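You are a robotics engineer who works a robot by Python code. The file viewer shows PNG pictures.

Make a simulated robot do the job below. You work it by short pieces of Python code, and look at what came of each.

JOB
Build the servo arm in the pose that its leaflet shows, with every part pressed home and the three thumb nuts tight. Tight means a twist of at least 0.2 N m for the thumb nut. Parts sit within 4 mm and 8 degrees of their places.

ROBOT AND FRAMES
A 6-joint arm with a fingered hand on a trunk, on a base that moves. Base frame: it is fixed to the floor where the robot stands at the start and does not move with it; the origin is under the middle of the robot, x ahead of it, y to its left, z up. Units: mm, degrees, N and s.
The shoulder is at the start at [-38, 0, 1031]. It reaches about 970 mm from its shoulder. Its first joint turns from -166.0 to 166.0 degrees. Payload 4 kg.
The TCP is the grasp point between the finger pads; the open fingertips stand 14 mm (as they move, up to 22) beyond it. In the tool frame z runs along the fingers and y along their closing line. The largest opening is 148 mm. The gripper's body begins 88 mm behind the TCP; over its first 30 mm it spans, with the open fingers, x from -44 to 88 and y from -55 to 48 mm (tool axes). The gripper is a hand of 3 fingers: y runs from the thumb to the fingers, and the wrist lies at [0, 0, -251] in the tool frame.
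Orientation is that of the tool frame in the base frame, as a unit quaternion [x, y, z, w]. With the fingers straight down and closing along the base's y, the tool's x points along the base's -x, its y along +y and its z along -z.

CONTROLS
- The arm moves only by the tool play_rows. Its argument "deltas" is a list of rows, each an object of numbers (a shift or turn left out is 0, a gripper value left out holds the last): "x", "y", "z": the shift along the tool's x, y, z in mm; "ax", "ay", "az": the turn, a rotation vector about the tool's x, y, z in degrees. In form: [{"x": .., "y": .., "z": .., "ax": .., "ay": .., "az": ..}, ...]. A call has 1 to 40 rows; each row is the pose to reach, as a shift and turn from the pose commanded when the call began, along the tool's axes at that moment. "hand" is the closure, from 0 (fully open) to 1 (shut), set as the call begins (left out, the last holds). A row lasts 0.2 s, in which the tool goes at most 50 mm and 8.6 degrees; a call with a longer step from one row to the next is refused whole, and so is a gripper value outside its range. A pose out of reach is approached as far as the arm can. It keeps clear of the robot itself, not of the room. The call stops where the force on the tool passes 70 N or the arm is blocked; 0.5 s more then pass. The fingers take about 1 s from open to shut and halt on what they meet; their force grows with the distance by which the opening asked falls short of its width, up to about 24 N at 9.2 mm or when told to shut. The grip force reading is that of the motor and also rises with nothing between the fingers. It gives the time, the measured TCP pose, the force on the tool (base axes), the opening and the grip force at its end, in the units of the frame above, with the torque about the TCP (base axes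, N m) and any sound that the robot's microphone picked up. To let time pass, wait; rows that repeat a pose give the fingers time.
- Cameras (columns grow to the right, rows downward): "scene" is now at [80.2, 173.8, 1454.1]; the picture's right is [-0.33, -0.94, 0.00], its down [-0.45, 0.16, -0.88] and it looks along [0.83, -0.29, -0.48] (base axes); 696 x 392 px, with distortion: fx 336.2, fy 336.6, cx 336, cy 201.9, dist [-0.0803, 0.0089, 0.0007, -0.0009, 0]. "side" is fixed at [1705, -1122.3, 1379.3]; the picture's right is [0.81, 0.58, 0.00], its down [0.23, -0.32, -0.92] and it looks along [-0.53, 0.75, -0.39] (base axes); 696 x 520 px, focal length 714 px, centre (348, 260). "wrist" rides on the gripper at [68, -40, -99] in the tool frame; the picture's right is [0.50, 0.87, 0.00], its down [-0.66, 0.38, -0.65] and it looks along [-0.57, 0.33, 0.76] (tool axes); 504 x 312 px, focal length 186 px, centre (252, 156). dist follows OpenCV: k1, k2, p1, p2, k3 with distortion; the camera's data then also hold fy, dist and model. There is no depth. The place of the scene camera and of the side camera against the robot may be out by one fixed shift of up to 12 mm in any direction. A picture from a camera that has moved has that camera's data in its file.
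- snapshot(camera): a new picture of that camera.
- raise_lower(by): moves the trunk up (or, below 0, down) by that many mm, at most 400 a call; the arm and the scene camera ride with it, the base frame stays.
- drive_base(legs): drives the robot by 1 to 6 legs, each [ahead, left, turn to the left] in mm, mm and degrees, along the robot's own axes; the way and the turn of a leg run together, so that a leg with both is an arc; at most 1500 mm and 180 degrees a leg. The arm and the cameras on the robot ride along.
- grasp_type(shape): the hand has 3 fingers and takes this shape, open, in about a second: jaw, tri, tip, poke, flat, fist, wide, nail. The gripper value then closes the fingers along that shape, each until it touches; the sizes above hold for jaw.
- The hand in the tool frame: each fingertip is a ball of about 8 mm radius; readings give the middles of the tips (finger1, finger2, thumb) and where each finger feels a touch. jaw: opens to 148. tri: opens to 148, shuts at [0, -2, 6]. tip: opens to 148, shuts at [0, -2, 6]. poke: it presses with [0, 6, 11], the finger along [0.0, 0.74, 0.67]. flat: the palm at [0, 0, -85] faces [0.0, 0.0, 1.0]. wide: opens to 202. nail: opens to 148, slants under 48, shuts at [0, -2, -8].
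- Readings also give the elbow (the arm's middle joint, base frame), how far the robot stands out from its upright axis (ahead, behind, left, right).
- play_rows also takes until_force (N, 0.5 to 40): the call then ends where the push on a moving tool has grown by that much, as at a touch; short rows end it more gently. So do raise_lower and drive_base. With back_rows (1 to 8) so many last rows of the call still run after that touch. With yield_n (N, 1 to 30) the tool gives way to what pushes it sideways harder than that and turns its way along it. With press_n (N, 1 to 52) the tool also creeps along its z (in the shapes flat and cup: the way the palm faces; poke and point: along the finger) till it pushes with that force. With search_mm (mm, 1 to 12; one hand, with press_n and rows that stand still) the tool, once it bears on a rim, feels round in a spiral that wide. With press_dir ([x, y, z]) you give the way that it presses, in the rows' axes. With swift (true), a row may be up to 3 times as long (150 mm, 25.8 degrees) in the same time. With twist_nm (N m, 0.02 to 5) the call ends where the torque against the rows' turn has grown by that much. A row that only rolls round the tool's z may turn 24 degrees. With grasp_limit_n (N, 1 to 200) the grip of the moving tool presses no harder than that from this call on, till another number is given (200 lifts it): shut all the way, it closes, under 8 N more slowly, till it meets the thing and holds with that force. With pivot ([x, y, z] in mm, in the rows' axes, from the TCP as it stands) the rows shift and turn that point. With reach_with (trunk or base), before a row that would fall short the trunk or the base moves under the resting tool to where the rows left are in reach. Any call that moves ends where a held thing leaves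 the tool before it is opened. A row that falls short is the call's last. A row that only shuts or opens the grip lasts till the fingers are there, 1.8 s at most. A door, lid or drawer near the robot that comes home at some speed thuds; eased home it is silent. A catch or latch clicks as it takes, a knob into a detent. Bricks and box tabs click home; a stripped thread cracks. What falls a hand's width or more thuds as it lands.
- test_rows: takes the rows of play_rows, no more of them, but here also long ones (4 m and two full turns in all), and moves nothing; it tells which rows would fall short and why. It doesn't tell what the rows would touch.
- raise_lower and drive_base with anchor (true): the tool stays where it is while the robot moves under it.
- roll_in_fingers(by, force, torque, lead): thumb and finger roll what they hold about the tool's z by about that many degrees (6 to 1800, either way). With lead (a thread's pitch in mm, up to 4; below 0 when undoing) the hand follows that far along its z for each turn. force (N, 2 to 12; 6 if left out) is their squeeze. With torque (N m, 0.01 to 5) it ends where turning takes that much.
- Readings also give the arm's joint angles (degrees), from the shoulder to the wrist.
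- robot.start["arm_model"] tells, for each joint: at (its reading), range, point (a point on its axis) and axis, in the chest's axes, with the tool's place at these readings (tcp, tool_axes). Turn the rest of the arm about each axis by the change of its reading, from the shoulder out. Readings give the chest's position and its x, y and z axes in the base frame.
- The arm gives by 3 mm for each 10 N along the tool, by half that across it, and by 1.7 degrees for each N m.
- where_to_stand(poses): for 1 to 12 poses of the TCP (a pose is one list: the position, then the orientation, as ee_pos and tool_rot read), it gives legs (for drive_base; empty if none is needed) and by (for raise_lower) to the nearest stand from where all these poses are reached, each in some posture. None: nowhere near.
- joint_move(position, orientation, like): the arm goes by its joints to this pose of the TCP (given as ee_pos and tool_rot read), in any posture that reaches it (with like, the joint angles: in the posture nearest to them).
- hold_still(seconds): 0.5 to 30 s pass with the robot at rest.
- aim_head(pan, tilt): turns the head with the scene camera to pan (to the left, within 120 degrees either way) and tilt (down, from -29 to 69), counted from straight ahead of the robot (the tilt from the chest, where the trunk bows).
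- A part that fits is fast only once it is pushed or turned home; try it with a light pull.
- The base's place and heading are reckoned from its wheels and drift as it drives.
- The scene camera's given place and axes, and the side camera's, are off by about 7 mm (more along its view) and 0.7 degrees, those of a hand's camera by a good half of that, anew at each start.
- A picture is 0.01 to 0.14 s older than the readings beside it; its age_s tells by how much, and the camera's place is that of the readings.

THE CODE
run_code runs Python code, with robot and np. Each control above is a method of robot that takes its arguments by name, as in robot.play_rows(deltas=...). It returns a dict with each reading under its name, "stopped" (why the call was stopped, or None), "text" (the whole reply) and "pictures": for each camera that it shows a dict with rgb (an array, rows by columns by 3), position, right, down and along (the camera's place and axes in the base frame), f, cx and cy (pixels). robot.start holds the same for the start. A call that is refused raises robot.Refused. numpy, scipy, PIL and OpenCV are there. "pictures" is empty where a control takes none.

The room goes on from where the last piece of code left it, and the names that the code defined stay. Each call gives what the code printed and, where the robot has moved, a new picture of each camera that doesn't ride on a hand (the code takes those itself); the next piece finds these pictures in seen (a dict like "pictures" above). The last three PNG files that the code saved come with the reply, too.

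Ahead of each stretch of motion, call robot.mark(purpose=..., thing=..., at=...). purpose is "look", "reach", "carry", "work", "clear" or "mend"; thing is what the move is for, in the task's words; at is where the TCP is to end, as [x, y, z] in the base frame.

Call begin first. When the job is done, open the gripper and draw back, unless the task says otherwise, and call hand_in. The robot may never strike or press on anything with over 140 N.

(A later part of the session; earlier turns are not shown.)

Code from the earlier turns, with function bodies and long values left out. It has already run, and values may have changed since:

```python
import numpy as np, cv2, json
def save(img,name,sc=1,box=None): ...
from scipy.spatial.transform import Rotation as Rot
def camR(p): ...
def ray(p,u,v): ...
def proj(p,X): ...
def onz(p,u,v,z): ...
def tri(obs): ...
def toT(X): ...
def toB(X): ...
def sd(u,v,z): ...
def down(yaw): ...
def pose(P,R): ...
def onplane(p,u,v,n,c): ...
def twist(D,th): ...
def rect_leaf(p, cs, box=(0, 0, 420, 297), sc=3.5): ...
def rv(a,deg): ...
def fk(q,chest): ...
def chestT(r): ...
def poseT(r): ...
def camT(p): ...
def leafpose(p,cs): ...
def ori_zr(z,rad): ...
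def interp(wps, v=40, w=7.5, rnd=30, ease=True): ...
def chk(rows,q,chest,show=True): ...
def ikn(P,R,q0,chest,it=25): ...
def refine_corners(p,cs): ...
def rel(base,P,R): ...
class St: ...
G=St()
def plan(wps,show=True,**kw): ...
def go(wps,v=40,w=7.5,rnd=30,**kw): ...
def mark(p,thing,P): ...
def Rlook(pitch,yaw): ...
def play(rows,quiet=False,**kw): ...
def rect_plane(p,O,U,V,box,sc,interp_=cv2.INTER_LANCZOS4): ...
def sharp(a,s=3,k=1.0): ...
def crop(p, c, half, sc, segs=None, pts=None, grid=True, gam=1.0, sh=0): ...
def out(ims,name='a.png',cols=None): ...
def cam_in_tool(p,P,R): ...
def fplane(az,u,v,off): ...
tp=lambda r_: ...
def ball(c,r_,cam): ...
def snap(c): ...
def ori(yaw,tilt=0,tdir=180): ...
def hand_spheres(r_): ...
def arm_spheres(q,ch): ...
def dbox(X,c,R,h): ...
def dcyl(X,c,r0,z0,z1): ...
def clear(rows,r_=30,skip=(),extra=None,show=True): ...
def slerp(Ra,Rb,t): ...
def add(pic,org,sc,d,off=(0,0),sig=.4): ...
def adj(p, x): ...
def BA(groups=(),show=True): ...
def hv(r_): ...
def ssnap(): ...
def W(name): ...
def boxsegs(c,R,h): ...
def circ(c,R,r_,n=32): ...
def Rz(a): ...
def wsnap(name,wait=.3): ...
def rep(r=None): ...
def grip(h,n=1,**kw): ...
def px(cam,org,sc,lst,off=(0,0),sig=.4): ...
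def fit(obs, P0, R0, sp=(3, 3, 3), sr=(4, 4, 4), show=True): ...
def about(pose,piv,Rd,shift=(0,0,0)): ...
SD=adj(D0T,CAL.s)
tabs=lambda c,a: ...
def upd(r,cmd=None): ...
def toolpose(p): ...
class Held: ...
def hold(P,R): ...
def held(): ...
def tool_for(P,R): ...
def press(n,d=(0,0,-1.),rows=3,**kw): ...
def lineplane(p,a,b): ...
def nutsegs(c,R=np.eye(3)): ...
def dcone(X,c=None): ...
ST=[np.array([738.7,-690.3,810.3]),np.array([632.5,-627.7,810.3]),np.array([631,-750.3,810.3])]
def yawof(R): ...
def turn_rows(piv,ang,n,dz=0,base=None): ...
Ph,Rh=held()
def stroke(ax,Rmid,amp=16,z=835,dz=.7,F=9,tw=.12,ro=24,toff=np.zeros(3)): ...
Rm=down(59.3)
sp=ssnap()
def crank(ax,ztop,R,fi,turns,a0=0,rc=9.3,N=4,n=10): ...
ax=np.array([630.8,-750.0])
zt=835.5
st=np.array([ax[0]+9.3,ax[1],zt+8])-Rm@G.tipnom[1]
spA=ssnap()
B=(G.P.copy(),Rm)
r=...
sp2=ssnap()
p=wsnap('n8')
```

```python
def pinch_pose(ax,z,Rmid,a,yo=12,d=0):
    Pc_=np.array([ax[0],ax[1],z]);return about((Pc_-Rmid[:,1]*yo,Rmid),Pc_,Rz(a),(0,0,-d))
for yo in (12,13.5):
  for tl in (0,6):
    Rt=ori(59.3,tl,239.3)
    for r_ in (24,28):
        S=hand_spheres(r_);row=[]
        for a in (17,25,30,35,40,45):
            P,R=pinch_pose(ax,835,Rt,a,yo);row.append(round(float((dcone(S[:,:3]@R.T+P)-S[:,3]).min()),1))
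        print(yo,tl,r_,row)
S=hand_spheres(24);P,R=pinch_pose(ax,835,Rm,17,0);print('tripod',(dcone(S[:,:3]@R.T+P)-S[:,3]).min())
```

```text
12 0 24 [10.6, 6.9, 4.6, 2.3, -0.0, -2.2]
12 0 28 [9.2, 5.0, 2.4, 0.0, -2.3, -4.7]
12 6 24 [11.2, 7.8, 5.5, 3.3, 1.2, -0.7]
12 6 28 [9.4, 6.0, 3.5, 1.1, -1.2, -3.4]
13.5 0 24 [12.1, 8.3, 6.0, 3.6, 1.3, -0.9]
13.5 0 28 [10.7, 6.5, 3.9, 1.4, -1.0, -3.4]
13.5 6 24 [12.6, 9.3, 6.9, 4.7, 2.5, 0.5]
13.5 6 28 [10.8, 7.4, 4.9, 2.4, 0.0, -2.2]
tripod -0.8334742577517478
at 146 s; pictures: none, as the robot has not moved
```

```python
def pstroke(ax,Rmid,amp=37,z=835,dz=.7,tw=.12,ro=28,rc=19,yo=13,ampc=None,**kw):
    ps=lambda a,d=0: pinch_pose(ax,z,Rmid,a,yo,d)
    a0=np.degrees(Rot.from_matrix(G.cmd[1]@Rmid.T).as_rotvec()[2])
    n=max(2,int(np.ceil(abs(amp-a0)/8.2)))
    first=(G.cmd[0]+[0,0,dz/2],Rz(.5)@G.cmd[1])
    play([first]+[ps(a0+(amp-a0)*(k+1)/n) for k in range(n)],hand=hv(ro),quiet=True);F1=G.F.copy()
    a1=-(ampc or amp);n=int(np.ceil((amp-a1)/8.2))
    r=play([ps(amp-.3),ps(amp-.6,.2)]+[ps(amp-.6+(a1-amp+.6)*(k+1)/n,dz) for k in range(n)],hand=hv(rc),twist_nm=tw,quiet=True,**kw)
    print(f"t={r['time_s']} Fopen={F1.round(1)} F={G.F.round(1)} Tz={G.Tq[2]:.2f} P={G.P.round(1)} open={r['opening']} gf={r['grip_force']} a={np.degrees(Rot.from_matrix(G.R@Rmid.T).as_rotvec()[2]):.0f}",r['stopped'] or '',[l for l in r['text'].split('\n') if l.startswith('heard')] or '')
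    return r
play([(G.cmd[0]+[0,0,.4],G.cmd[1]),(pinch_pose(ax,835,Rm,-10,4)),pinch_pose(ax,835,Rm,-3,9),pinch_pose(ax,835,Rm,4,13)],hand=hv(28));print(G.r['fingertips'])
for i in range(2):
    r=pstroke(ax,Rm,grasp_limit_n=200);print(r['fingertips'],r.get('touch'))
    if r['stopped']:break
sp2=ssnap();p=wsnap('n9')
out([crop(sp2,Ph-[0,0,6],(14,14),20,gam=.7),crop(p,(252,145),(45,35),8,gam=.7)])
```

```text
t=148.2 P=[ 624.9 -762.6  835.9] err=[-0.  -1.   0.9] [ 0.1 -0.2  0.2] F=[ 0.1 -0.4 -0.1] Tq=[ 0.02  0.01 -0.01] open=41.9 gf=0.1 q=[ -4.  58.  73.  -0.  45. -60.]
[[24.7, 15.2, 5.5], [-24.1, 13.9, 6.5], [0.1, -27.0, 5.3]]
t=151.9 Fopen=[ 0.8 -1.7  1.3] F=[-0.3 -2.5  0.1] Tz=0.02 P=[ 624.8 -762.6  835.2] open=21.8 gf=0.1 a=5 stopped in row 8: the held thing left the tool; the commanded pose is now the measured one 
[[20.1, 11.4, 6.6], [-17.4, 9.0, 7.0], [0.1, -18.7, 5.6]] [[13.7, 13.2, 6.9], [-12.4, 11.5, 7.0], None]
crop origin 340 246 sc 20
crop origin 207 110 sc 8
at 152 s; pictures: scene, side, a.png
```

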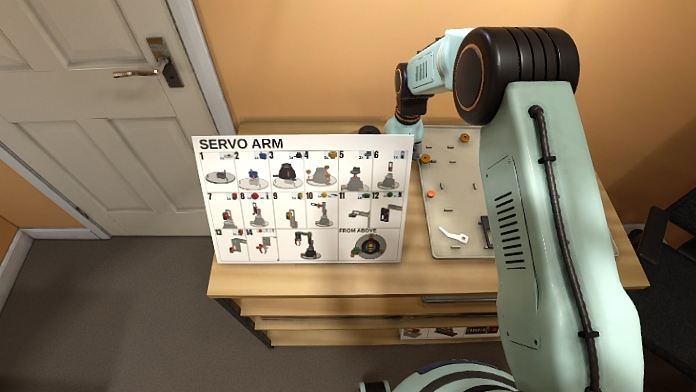

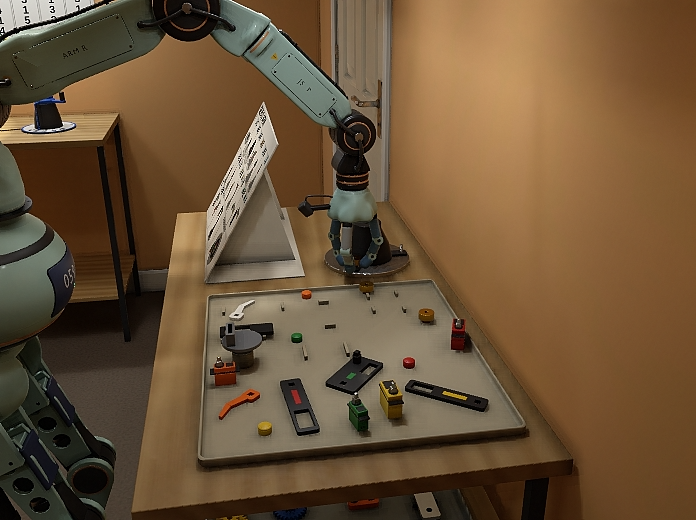

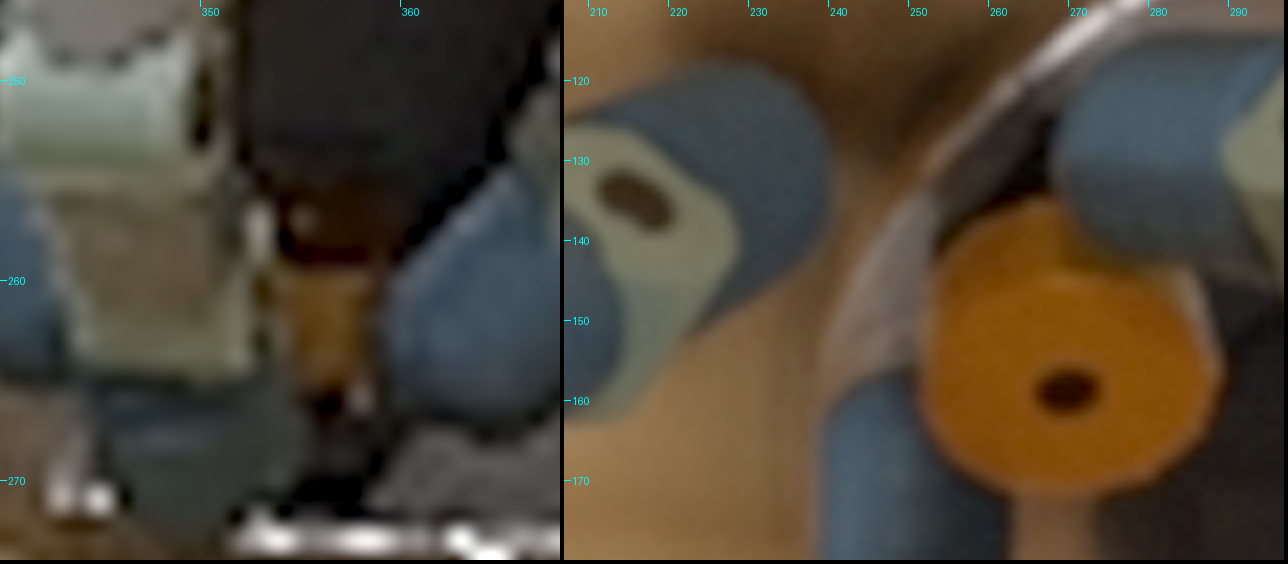

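```python
ps=lambda a,yo=13,d=0: pinch_pose(ax,835,Rm,a,yo,d)
r=play([ps(4.7,12.5),ps(4.4,12),ps(4.2,12),ps(4,12)],hand=1,grasp_limit_n=12);print(r['fingertips'])
r=play([ps(a,12,.5) for a in (-4,-12,-20,-28,-36)],twist_nm=.12);print(r['fingertips'])
sp2=ssnap();p=wsnap('n9')
out([crop(sp2,Ph-[0,0,6],(14,14),20,gam=.7),crop(p,(252,145),(45,35),8,gam=.7)])
```

```text
t=153.2 P=[ 625.8 -761.1  833. ] err=[ 0.4 -0.4 -2. ] [-0.3  0.4  0. ] F=[-1.1 -2.6 -0.1] Tq=[-0.02 -0.02  0.  ] open=10.9 gf=9.5 q=[ -4.  58.  72.  -1.  46. -59.] | touch: [[12.0, 8.6, 4.9], [-11.8, 8.7, 5.8], [-1.5, 0.2, 5.0]]
[[16.9, 4.9, 5.5], [-17.3, 7.5, 6.5], [-0.1, -5.9, 4.8]]
t=154.7 P=[ 617.7 -756.   832.3] err=[-2.  -1.3 -2.2] [-0.2  0.3  0.2] F=[-5.8 -0.4 -0.8] Tq=[-0.01  0.02  0.02] open=8.9 gf=12.1 q=[ -5.  58.  74.  -1.  44. -19.] | touch: [[6.0, 6.4, 3.4], -, -]
[[11.8, 4.4, 2.8], [-9.6, -2.1, 0.5], [0.0, -2.3, 3.4]]
crop origin 340 246 sc 20
crop origin 207 110 sc 8
at 155 s; pictures: scene, side, a.png
```

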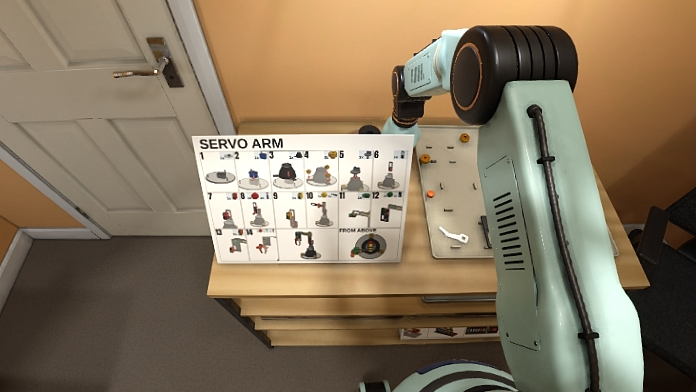

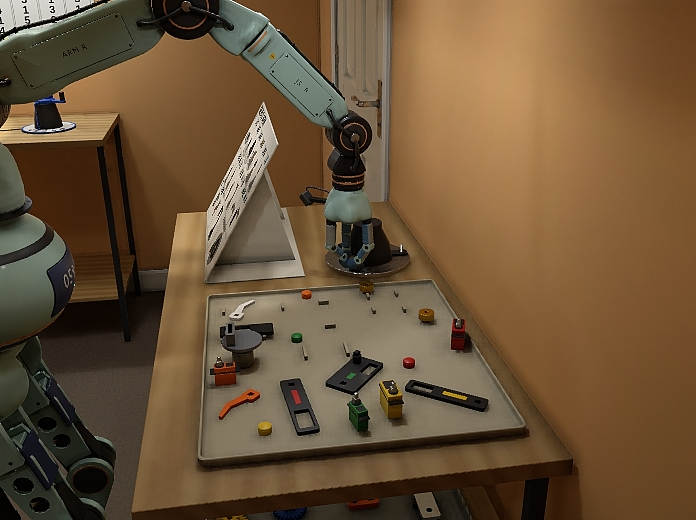

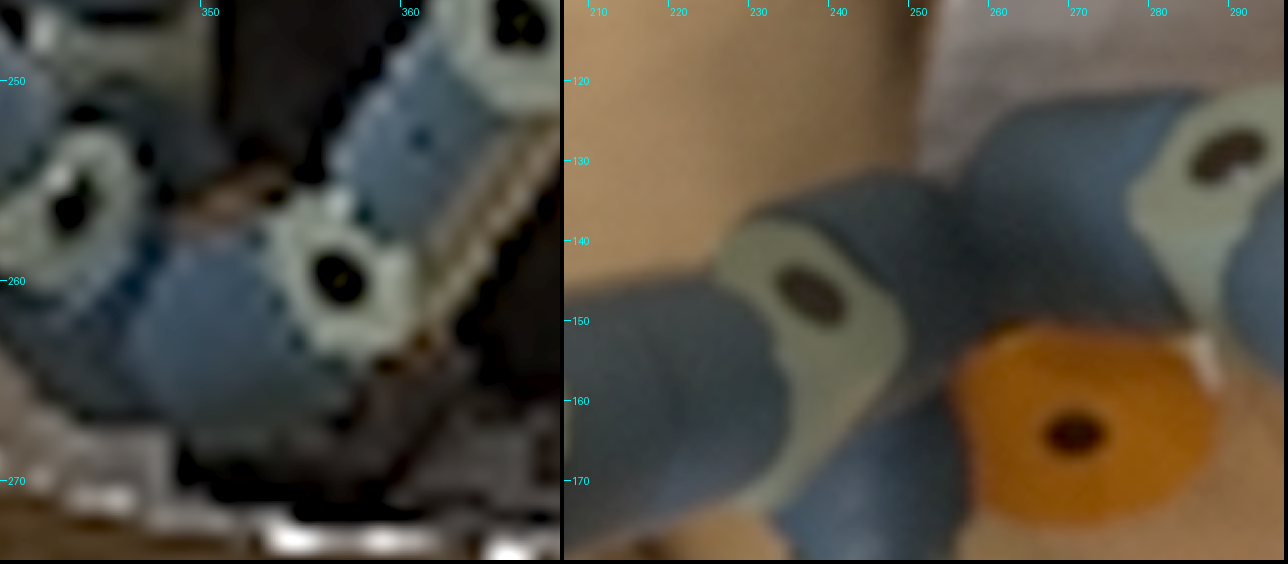

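```python
G.cmd=(G.P+[1,0.5,0],G.R.copy())
play([ps(-35.5,12.5,.3),ps(-35,13),ps(-27,12),ps(-19,9),ps(-11,5),ps(-4,2),ps(0,0)],hand=hv(27));print(G.r['fingertips'])
for i in range(16):
    r=stroke(ax,Rm,amp=18,F=10,ro=24,tw=.12)
    if r['stopped']:break
sp2=ssnap();p=wsnap('n9')
out([crop(sp,Ph-[0,0,6],(14,14),20,gam=.7),crop(sp2,Ph-[0,0,6],(14,14),20,gam=.7),crop(p,(252,140),(35,35),8,gam=.7)])
```

```text
t=156.6 P=[ 632.1 -748.7  837.2] err=[1.3 1.3 2.2] [ 0.  -0.2 -0.1] F=[-0.4 -0.2  0.2] Tq=[-0.03  0.04  0.  ] open=37.7 gf=0.0 q=[ -5.  59.  70.  -0.  46. -54.]
[[23.9, 13.7, 5.7], [-24.4, 14.0, 6.2], [1.1, -26.9, 5.8]]
t=159.7 Fopen=[ 1.  -1.3  0.4] F=[0.4 2.3 0.1] Tz=0.02 P=[ 630.4 -749.2  833.3] open=22.6 gf=10.0 a=-18  
t=162.9 Fopen=[ 0.7 -3.  -0.8] F=[1.  2.1 0.2] Tz=0.02 P=[ 630.9 -748.7  832.7] open=22.5 gf=10.0 a=-18  
t=165.9 Fopen=[ 1.3 -2.   0.7] F=[0.4 1.6 0. ] Tz=0.00 P=[ 630.9 -749.3  834.6] open=21.8 gf=7.7 a=-18  
t=168.9 Fopen=[ 1.5 -1.4  0.5] F=[ 1.4  3.2 -0.9] Tz=0.04 P=[ 631.6 -748.4  833.4] open=23.8 gf=10.5 a=-18  
t=172.1 Fopen=[ 0.2 -1.8  1. ] F=[1.7 1.4 0.6] Tz=0.06 P=[ 631.6 -749.2  833.2] open=22.2 gf=7.8 a=-18  
t=175.3 Fopen=[ 0.7 -2.  -0.8] F=[ 0.2  3.4 -0.2] Tz=0.04 P=[ 630.1 -748.   832.6] open=21.4 gf=9.8 a=-18  
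t=178.5 Fopen=[ 1.1 -1.5  1. ] F=[0.7 2.8 0.7] Tz=0.03 P=[ 630.8 -749.2  833.7] open=21.8 gf=8.1 a=-18  
t=181.4 Fopen=[ 0.3 -1.1  0.1] F=[0.9 3.5 0.4] Tz=0.07 P=[ 633.3 -749.2  834. ] open=21.3 gf=10.2 a=-18  
t=184.6 Fopen=[ 0.4 -1.3  0.4] F=[ 3.  -0.6 -0.7] Tz=0.04 P=[ 630.9 -750.2  834.1] open=21.7 gf=10.0 a=-18  
t=187.6 Fopen=[ 1.3 -1.6  0.1] F=[0.2 3.7 0.2] Tz=0.01 P=[ 629.8 -748.9  834.1] open=20.5 gf=9.6 a=-18  
t=190.6 Fopen=[ 1.2 -1.6 -0.1] F=[0.1 4.  0.1] Tz=0.06 P=[ 630.2 -748.8  833.8] open=20.9 gf=10.2 a=-18  
t=193.6 Fopen=[ 1.1 -1.6  0.2] F=[0.4 3.6 0.1] Tz=0.04 P=[ 629.2 -748.2  833.4] open=21.7 gf=10.6 a=-18  
t=196.6 Fopen=[ 1.4 -2.   0.2] F=[ 0.7  2.7 -0.6] Tz=0.04 P=[ 631.7 -749.2  833.7] open=21.3 gf=10.1 a=-18  
t=199.6 Fopen=[ 1.3 -1.1  0.3] F=[ 1.  -0.7 -0.4] Tz=0.03 P=[ 630.4 -748.   834. ] open=20.7 gf=6.7 a=-18  
t=202.6 Fopen=[-0.4 -0.7  1.4] F=[-0.3  2.5 -0.2] Tz=0.03 P=[ 630.9 -748.6  832.8] open=18.7 gf=7.3 a=-18  
t=205.6 Fopen=[ 0.1 -0.8 -0.1] F=[ 1.7  0.6 -0.4] Tz=0.08 P=[ 631.6 -749.   835.1] open=20.6 gf=10.5 a=-18  
crop origin 340 246 sc 20
crop origin 340 246 sc 20
crop origin 217 105 sc 8
at 206 s; pictures: scene, side, a.png
```

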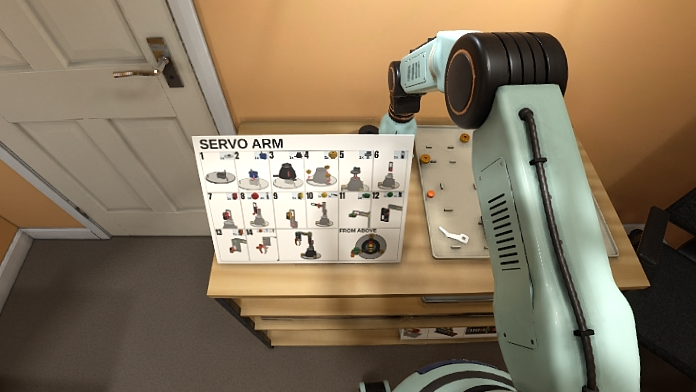

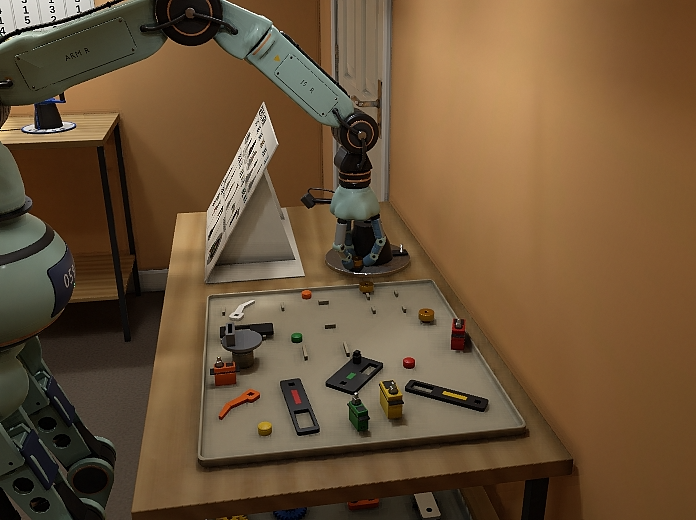

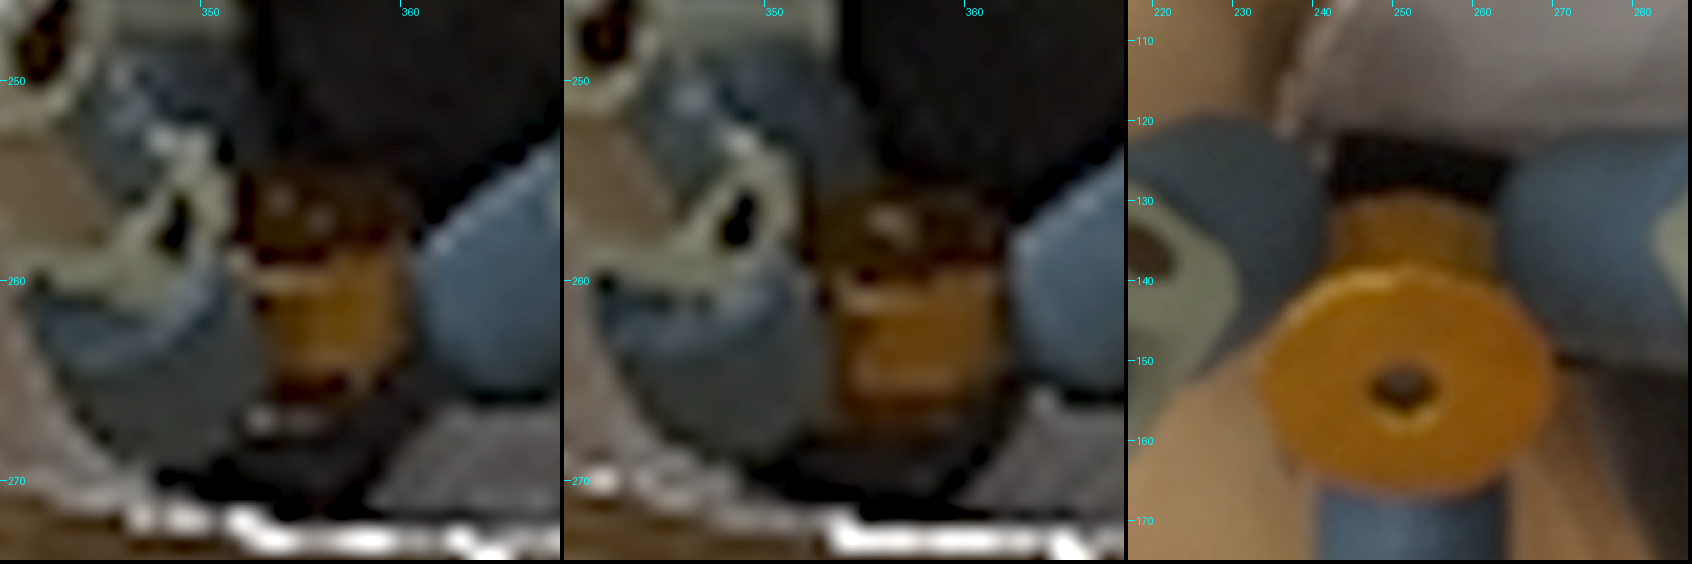

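```python
sg=[circ([667.5,-689.5,809.5],np.eye(3),87)]+[(np.array([s_,s_+[0,0,22.5]]),(255,255,0)) for s_ in ST]
out([crop(SD,(367,256),(48,26),14,sg,gam=.7),crop(sp2,(367,256),(48,26),14,sg,gam=.7)],cols=1)
```

```text
crop origin 319 230 sc 14
crop origin 319 230 sc 14
at 206 s; pictures: a.png
```

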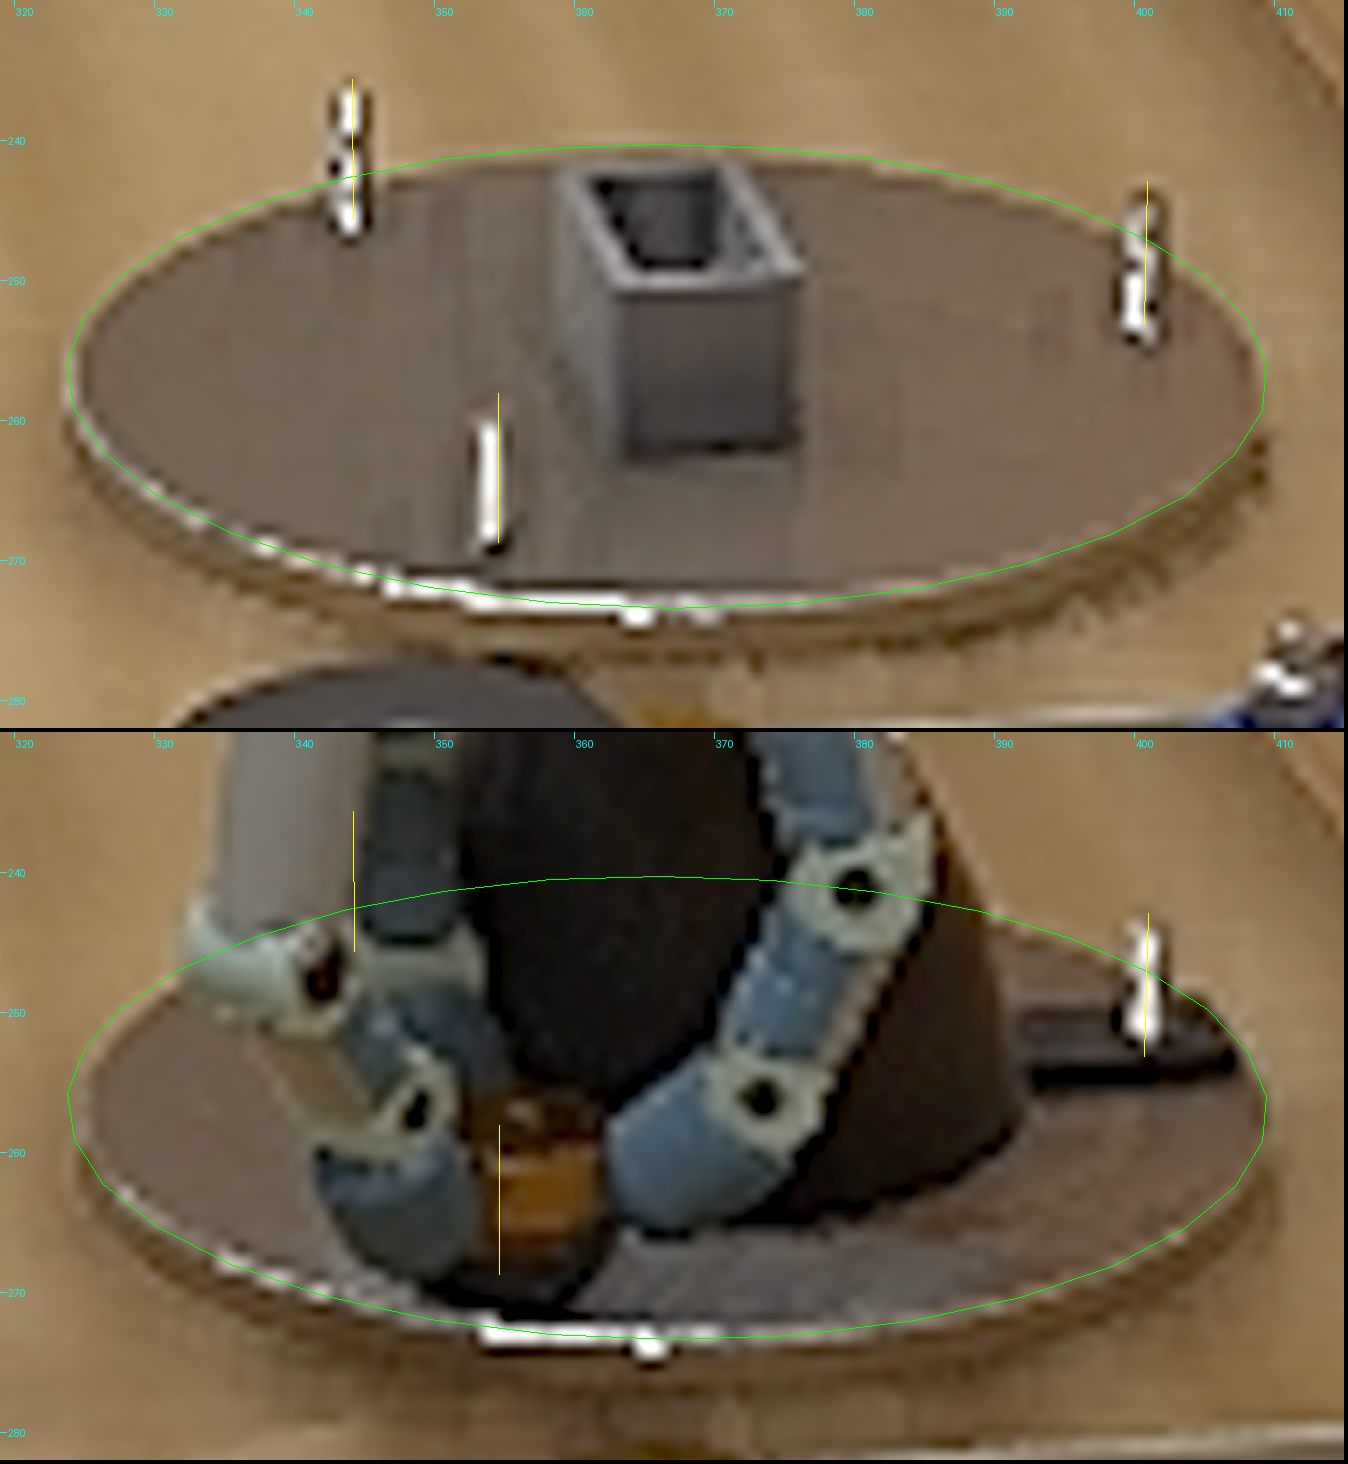

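```python
def circum(t):
    t=np.array(t,float)[:,:2];A=2*(t[1:]-t[0]);b=(t[1:]**2).sum(1)-(t[0]**2).sum();c=np.linalg.solve(A,b);return c,np.linalg.norm(t[0]-c)
def nutaxis():
    c,_=circum(G.r['fingertips']);return (G.P+G.R@np.r_[c,5.5])[:2]
print(onz(p,251.4,153.6,833.3),nutaxis())
ax=onz(p,251.4,153.6,833.3)[:2]
Rm=down(61)
def run_nut(ax,Rm,n,amp=17.5,z=834.3,tw=.11,F=10):
    for i in range(n):
        r=stroke(ax,Rm,amp=amp,F=F,ro=24,tw=tw,z=z)
        ax=ax+.3*(nutaxis()-ax)
        if r['stopped'] or G.Tq[2]>.11:break
    print('axis',ax);return ax
ax=run_nut(ax,Rm,14)
```

```text
[ 635.74 -751.33  833.3 ] [ 633.65 -750.09]
t=208.7 Fopen=[ 0.7 -0.9  0. ] F=[-0.4 -5.2 -0.3] Tz=0.05 P=[ 635.6 -752.   832.7] open=22.2 gf=9.3 a=-17  
t=212.6 Fopen=[ 0.5 -1.1  0.1] F=[0.1 0.3 0.3] Tz=0.09 P=[ 634.4 -752.2  833.1] open=20.8 gf=9.9 a=-17  
t=215.7 Fopen=[ 0.3 -0.8 -0.1] F=[-0.7 -1.6  0.6] Tz=0.08 P=[ 634.6 -752.2  833.5] open=23.2 gf=9.8 a=-18  
t=219.7 Fopen=[-0.4 -0.8  0. ] F=[-1.8 -0.2 -0.5] Tz=0.00 P=[ 633.5 -749.1  833.4] open=21.5 gf=6.8 a=-17  
t=223.3 Fopen=[ 0.2 -0.6  0.6] F=[ 0.4 -0.1  0. ] Tz=0.07 P=[ 634.2 -750.5  834.3] open=23.7 gf=8.9 a=-17  
t=226.2 Fopen=[-0.9 -1.3  0.4] F=[-0.6  0.   0.8] Tz=0.07 P=[ 632.8 -749.6  831.9] open=25.4 gf=7.1 a=-18  
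t=229.1 Fopen=[-0.6  0.1 -0.5] F=[0.8 0.9 0.7] Tz=0.03 P=[ 632.1 -749.8  833.1] open=21.9 gf=9.3 a=-18  
t=232.1 Fopen=[-0.4 -0.7 -0.6] F=[ 3.6 -2.1  0.1] Tz=0.03 P=[ 631.3 -749.7  835.3] open=22.5 gf=9.9 a=-17  
t=235.1 Fopen=[ 0.8 -1.6  0.3] F=[-0.1  0.7  0.4] Tz=0.05 P=[ 633.5 -748.6  834. ] open=23.3 gf=7.2 a=-17  
t=238.1 Fopen=[-0.5 -0.8 -0.1] F=[ 0.6 -0.4  0.5] Tz=0.05 P=[ 634.4 -751.5  832.4] open=23.4 gf=10.1 a=-18  
t=241.8 Fopen=[ 0.3 -1.   0.6] F=[-1.1  3.1  0.2] Tz=0.01 P=[ 632.6 -750.2  834.4] open=22.2 gf=10.4 a=-17  
t=245.5 Fopen=[ 0.3 -1.2  0.4] F=[0.4 0.4 1.3] Tz=0.04 P=[ 632.5 -750.7  834.7] open=21.7 gf=7.0 a=-18  
t=248.3 Fopen=[-0.6 -1.  -0.1] F=[-0.4 -1.5  0. ] Tz=0.06 P=[ 633.3 -750.5  833.3] open=20.5 gf=7.7 a=-18  
t=251.2 Fopen=[ 2.  -1.3  0.4] F=[-0.3 -2.3  0.3] Tz=0.03 P=[ 633.5 -750.5  834.8] open=19.9 gf=10.4 a=-17  
axis [ 633.14 -750.59]
at 251 s; pictures: scene, side
```

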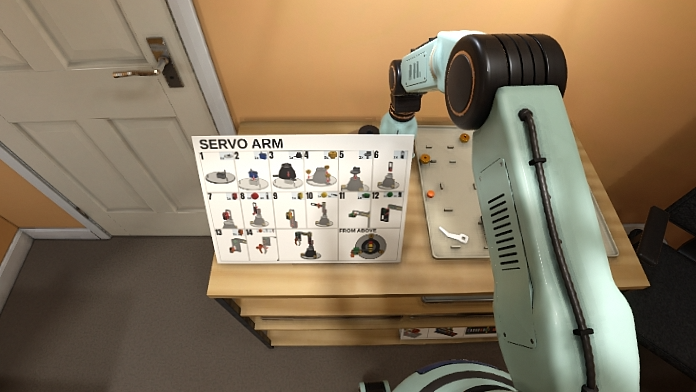

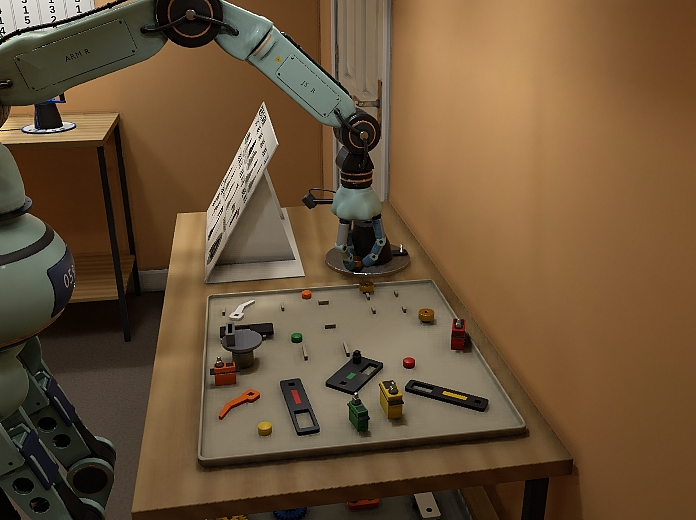

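```python
print(G.r['fingertips'],G.r.get('touch'))
sp3=ssnap();p=wsnap('n10')
out([crop(sp,Ph-[0,0,6],(14,14),20,gam=.7),crop(sp2,Ph-[0,0,6],(14,14),20,gam=.7),crop(sp3,Ph-[0,0,6],(14,14),20,gam=.7),crop(W('n6'),(252,142),(28,28),10,gam=.7,sh=1),crop(W('n9'),(252,142),(28,28),10,gam=.7,sh=1),crop(p,(252,142),(28,28),10,gam=.7,sh=1)],cols=3)
```

```text
[[15.6, 9.6, 5.8], [-16.1, 7.7, 6.4], [-0.1, -18.9, 6.0]] [[11.3, 6.3, 6.3], [-11.2, 5.5, 6.2], [1.1, -13.0, 5.9]]
crop origin 340 246 sc 20
crop origin 340 246 sc 20
crop origin 340 246 sc 20
crop origin 224 114 sc 10
crop origin 224 114 sc 10
crop origin 224 114 sc 10
at 251 s; pictures: a.png
```

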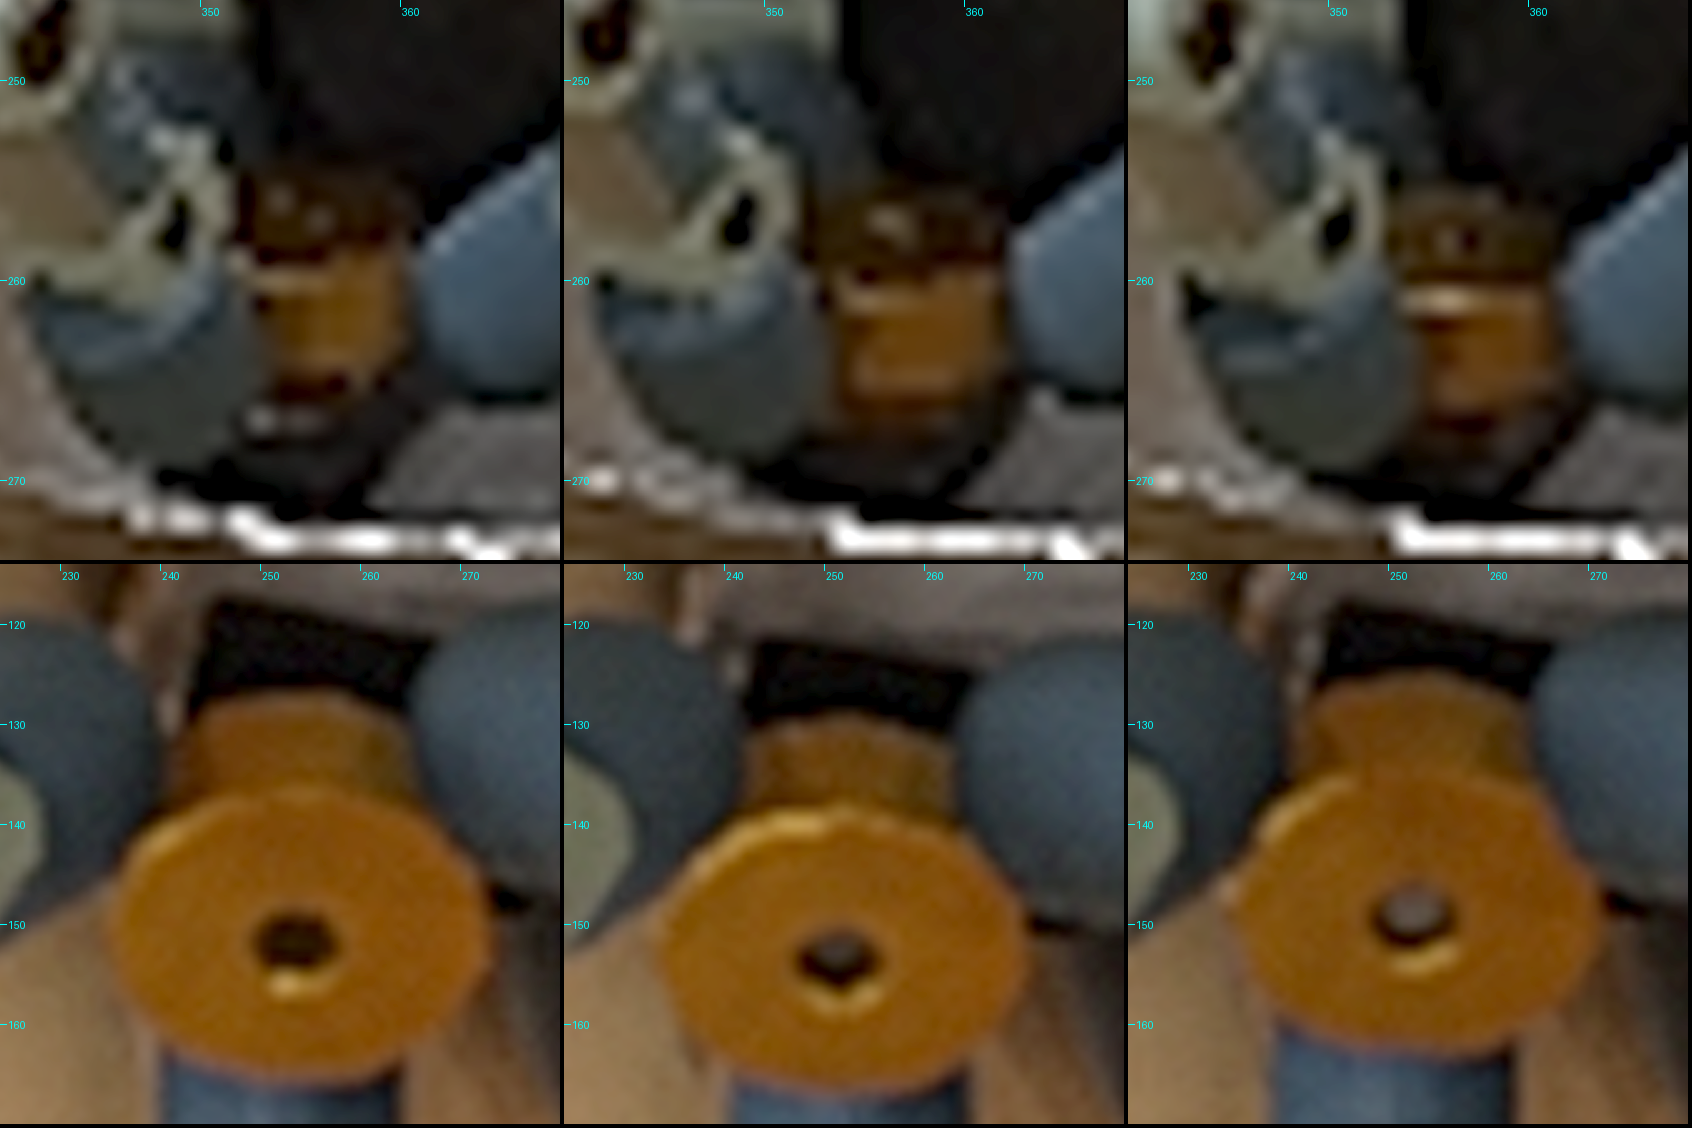

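```python
def stroke(ax,Rmid,amp=17,z=835,dz=.7,F=10,tw=.12,ro=25.5,nt=4,quiet=False,amp2=None):
    Pc_=np.array([ax[0],ax[1],z]);base=(Pc_,Rmid)
    ps=lambda a,d=0: about(base,Pc_,Rz(a),(0,0,-d))
    a0=np.degrees(Rot.from_matrix(G.cmd[1]@Rmid.T).as_rotvec()[2]);a1=-(amp if amp2 is None else amp2)
    n=max(2,int(np.ceil((amp-a0-1)/8.4)))
    play([ps(a0+.4,dz),ps(a0+1,dz/2)]+[ps(a0+1+(amp-a0-1)*(k+1)/n) for k in range(n)],hand=hv(ro),quiet=True);F1=G.F.copy()
    r=play([ps(amp-.3),ps(amp-.6),ps(amp-1,.2)]+[ps(amp-1+(a1-amp+1)*(k+1)/nt,dz) for k in range(nt)],hand=1,grasp_limit_n=F,twist_nm=tw,quiet=True)
    if not quiet or r['stopped']:print(f"t={r['time_s']} Fo={F1.round(1)} F={G.F.round(1)} Tz={G.Tq[2]:.2f} gf={r['grip_force']} a={np.degrees(Rot.from_matrix(G.R@Rmid.T).as_rotvec()[2]):.0f}",r['stopped'] or '',[l for l in r['text'].split('\n') if l.startswith('heard')] or '')
    return r
def run_nut(ax,Rm,n,amp=17,z=834.3,tw=.11,F=10,dz=0):
    T=[]
    for i in range(n):
        r=stroke(ax,Rm,amp=amp,F=F,tw=tw,z=z-dz*i,quiet=True);T.append(round(float(G.Tq[2]),2))
        ax=ax+.3*(nutaxis()-ax)
        if r['stopped'] or G.Tq[2]>.12:break
    print('axis',ax,'t',r['time_s'],'n',i+1,T);return ax
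ax=run_nut(ax,Rm,16,z=833.5)
sp3=ssnap();p=wsnap('n10')
out([crop(sp3,Ph-[0,0,6],(14,14),20,gam=.7),crop(p,(252,142),(28,28),10,gam=.7,sh=1)])
```

```text
t=290.0 Fo=[-0.2 -0.9 -0.1] F=[-0.5  0.6  0. ] Tz=0.10 gf=9.9 a=-17 stopped in row 7: the torque grew by the amount asked; the commanded pose is now the measured one 
axis [ 633.31 -750.06] t 290.0 n 11 [0.03, 0.08, 0.01, 0.03, 0.08, 0.02, -0.02, 0.06, 0.08, 0.11, 0.1]
crop origin 340 246 sc 20
crop origin 224 114 sc 10
at 290 s; pictures: scene, side, a.png
```

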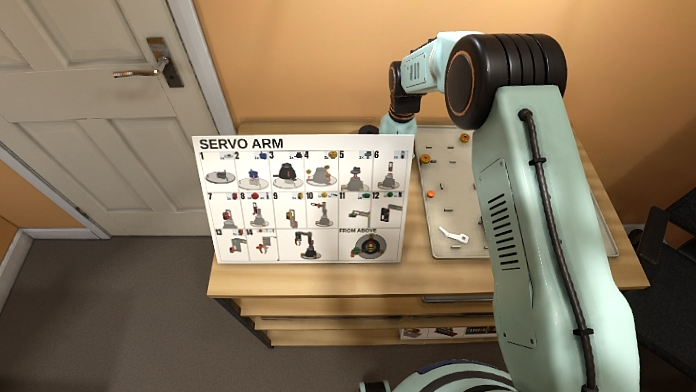

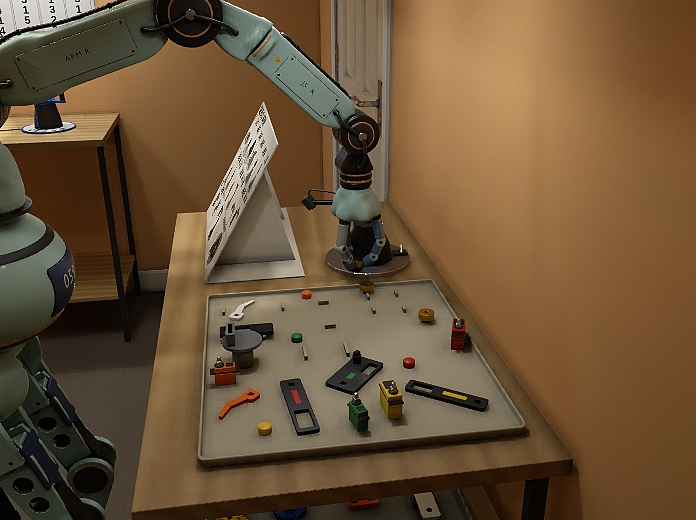

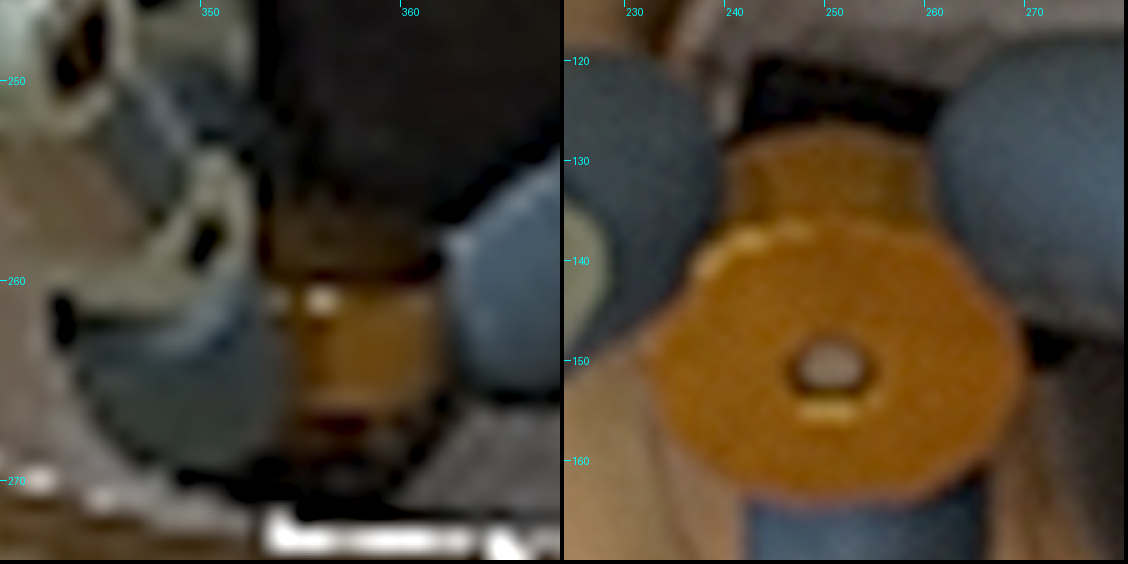

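```python
def tighten(ax,Rm,z,n=4,tw=.28):
    for i in range(n):
        r=stroke(ax,Rm,amp=17,F=200,tw=tw,z=z,nt=10,dz=1.0)
        print('   ',r['fingertips'])
        if r['stopped'] or G.Tq[2]>.26:break
    return r
r=tighten(ax,Rm,833.5,n=2)
```

```text
t=295.9 Fo=[ 1.2 -2.1  0.7] F=[-0.3 -6.4 -1.4] Tz=0.21 gf=23.9 a=-17  
    [[17.0, 7.8, 5.1], [-14.9, 5.8, 4.3], [-0.2, -17.3, 5.0]]
t=302.3 Fo=[ 0.9 -1.8  0.1] F=[ 1.7  0.3 -0.1] Tz=0.23 gf=23.4 a=-11 stopped in row 12: the torque grew by the amount asked; the commanded pose is now the measured one 
    [[12.2, 11.0, 3.7], [-13.0, 8.7, 4.6], [-0.5, -18.4, 5.4]]
at 302 s; pictures: scene, side
```

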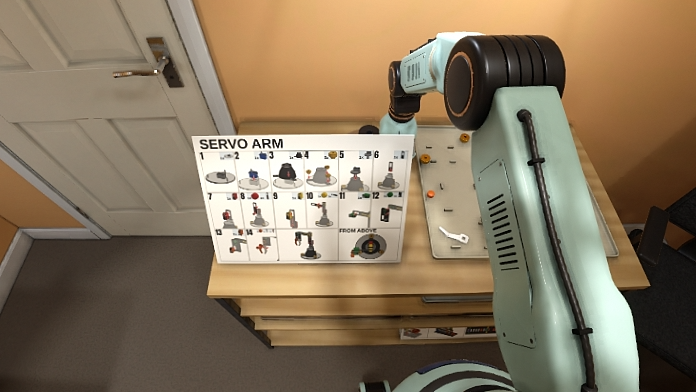

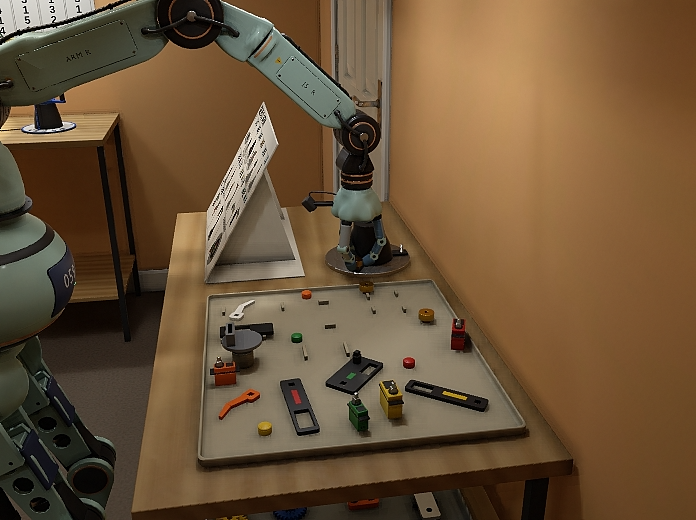

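```python
B=G.cmd;piv=np.r_[nutaxis(),833]
r=play([about(B,piv,Rz(-1.3*(k+1)),(0,0,-.25*(k+1))) for k in range(6)],twist_nm=.11);print(r['fingertips'])
r=robot.hold_still(seconds=.5);print(r['torque'],r['text'].split('\n')[3:5])
sp3=ssnap();p=wsnap('n10')
out([crop(sp3,(367,256),(48,26),10,sg,gam=.7),crop(p,(252,142),(28,26),10,gam=.7,sh=1)])
```

```text
t=303.4 P=[ 636.4 -748.6  831.2] err=[0. 0. 0.] [0. 0. 0.] F=[ 3.5 -0.5  0.3] Tq=[ 0.01 -0.    0.25] open=23.9 gf=23.5 q=[ -5.  60.  69.  -0.  46. -43.] | touch: [[10.0, 7.2, 3.9], [-10.0, 3.8, 5.3], [-0.1, -13.6, 5.3]] | stopped in row 4: the torque grew by the amount asked; the commanded pose is now the measured one
[[12.7, 9.7, 4.1], [-13.0, 8.7, 4.6], [-0.5, -18.4, 5.4]]
[0.02, 0.02, 0.26] ['wrist_force: [2.7, 2.8, -0.7]', 'mean force: [1.85, 2.3, -0.09]']
crop origin 319 230 sc 10
crop origin 224 116 sc 10
at 304 s; pictures: scene, side, a.png
```

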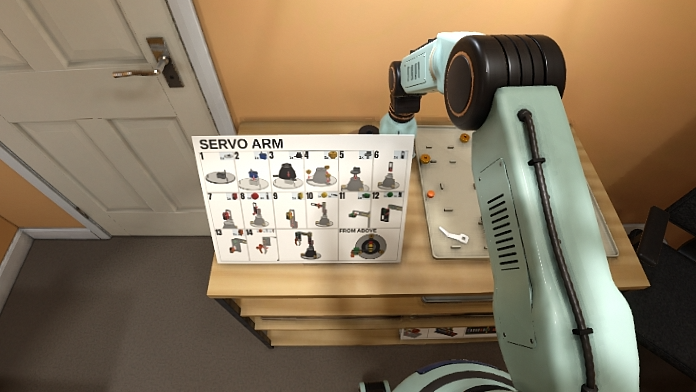

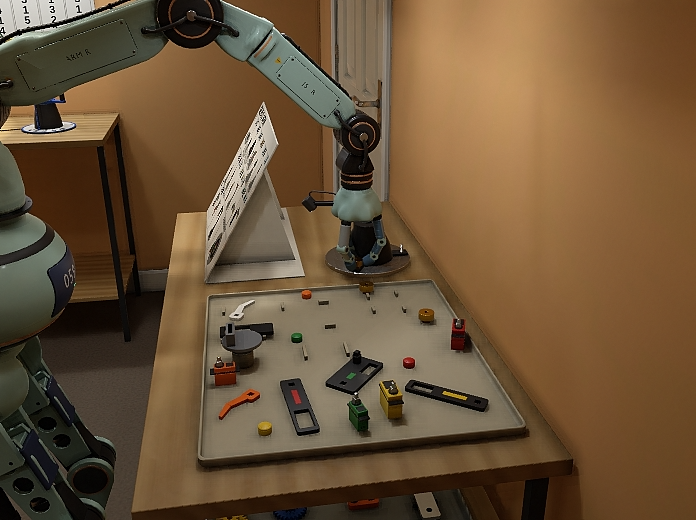

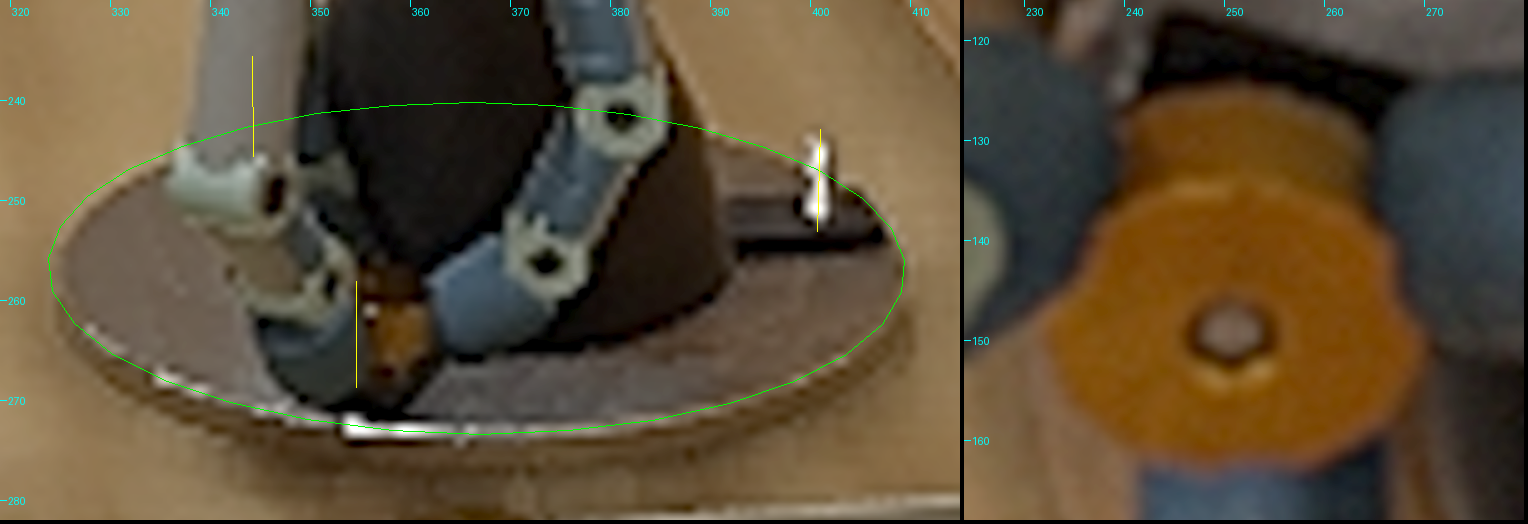

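```python
n_,c_=lineplane(W('n0'),(160+1298/5,30+215/5),(160+1090/5,30+573/5))
for X,Y in [(400,250),(1400,177)]: print(onplane(SD,200+X/11,270+Y/11,n_,c_))
for X,Y in [(1000,835),(1540,797)]: print(onplane(W('b0'),130+X/7,-2+Y/7,n_,c_))
pc=np.array([669.0,-689.5,810.3])
for tl in (0,4,7,10):
    row=[]
    for a in range(0,120,10):
        R=rv([0,1,0],-tl)@down(a);P=pc+[-71.3,0,835.5-810.3+8]-R@[0,0,6];S=hand_spheres(10)
        row.append(round(float((dcone(S[:,:3]@R.T+P)-S[:,3]).min()),1))
    print(tl,min(row),row)
```

```text
[ 400.3  -817.8   811.42]
[ 565.77 -822.82  812.29]
[ 605.83 -835.74  825.99]
[ 502.93 -819.87  810.75]
0 -2.7 [14.5, 12.6, 10.5, 5.8, 1.4, -1.6, -2.7, -1.6, 1.4, 5.8, 10.5, 12.6]
4 1.0 [14.6, 13.1, 11.5, 8.9, 4.7, 1.9, 1.0, 1.9, 4.7, 8.9, 11.5, 13.1]
7 3.8 [14.7, 13.2, 11.9, 10.6, 7.3, 4.7, 3.8, 4.7, 7.3, 10.6, 11.9, 13.2]
10 6.6 [14.8, 13.4, 12.1, 11.1, 9.9, 7.5, 6.6, 7.5, 9.9, 11.1, 12.1, 13.4]
at 304 s; pictures: none, as the robot has not moved
```

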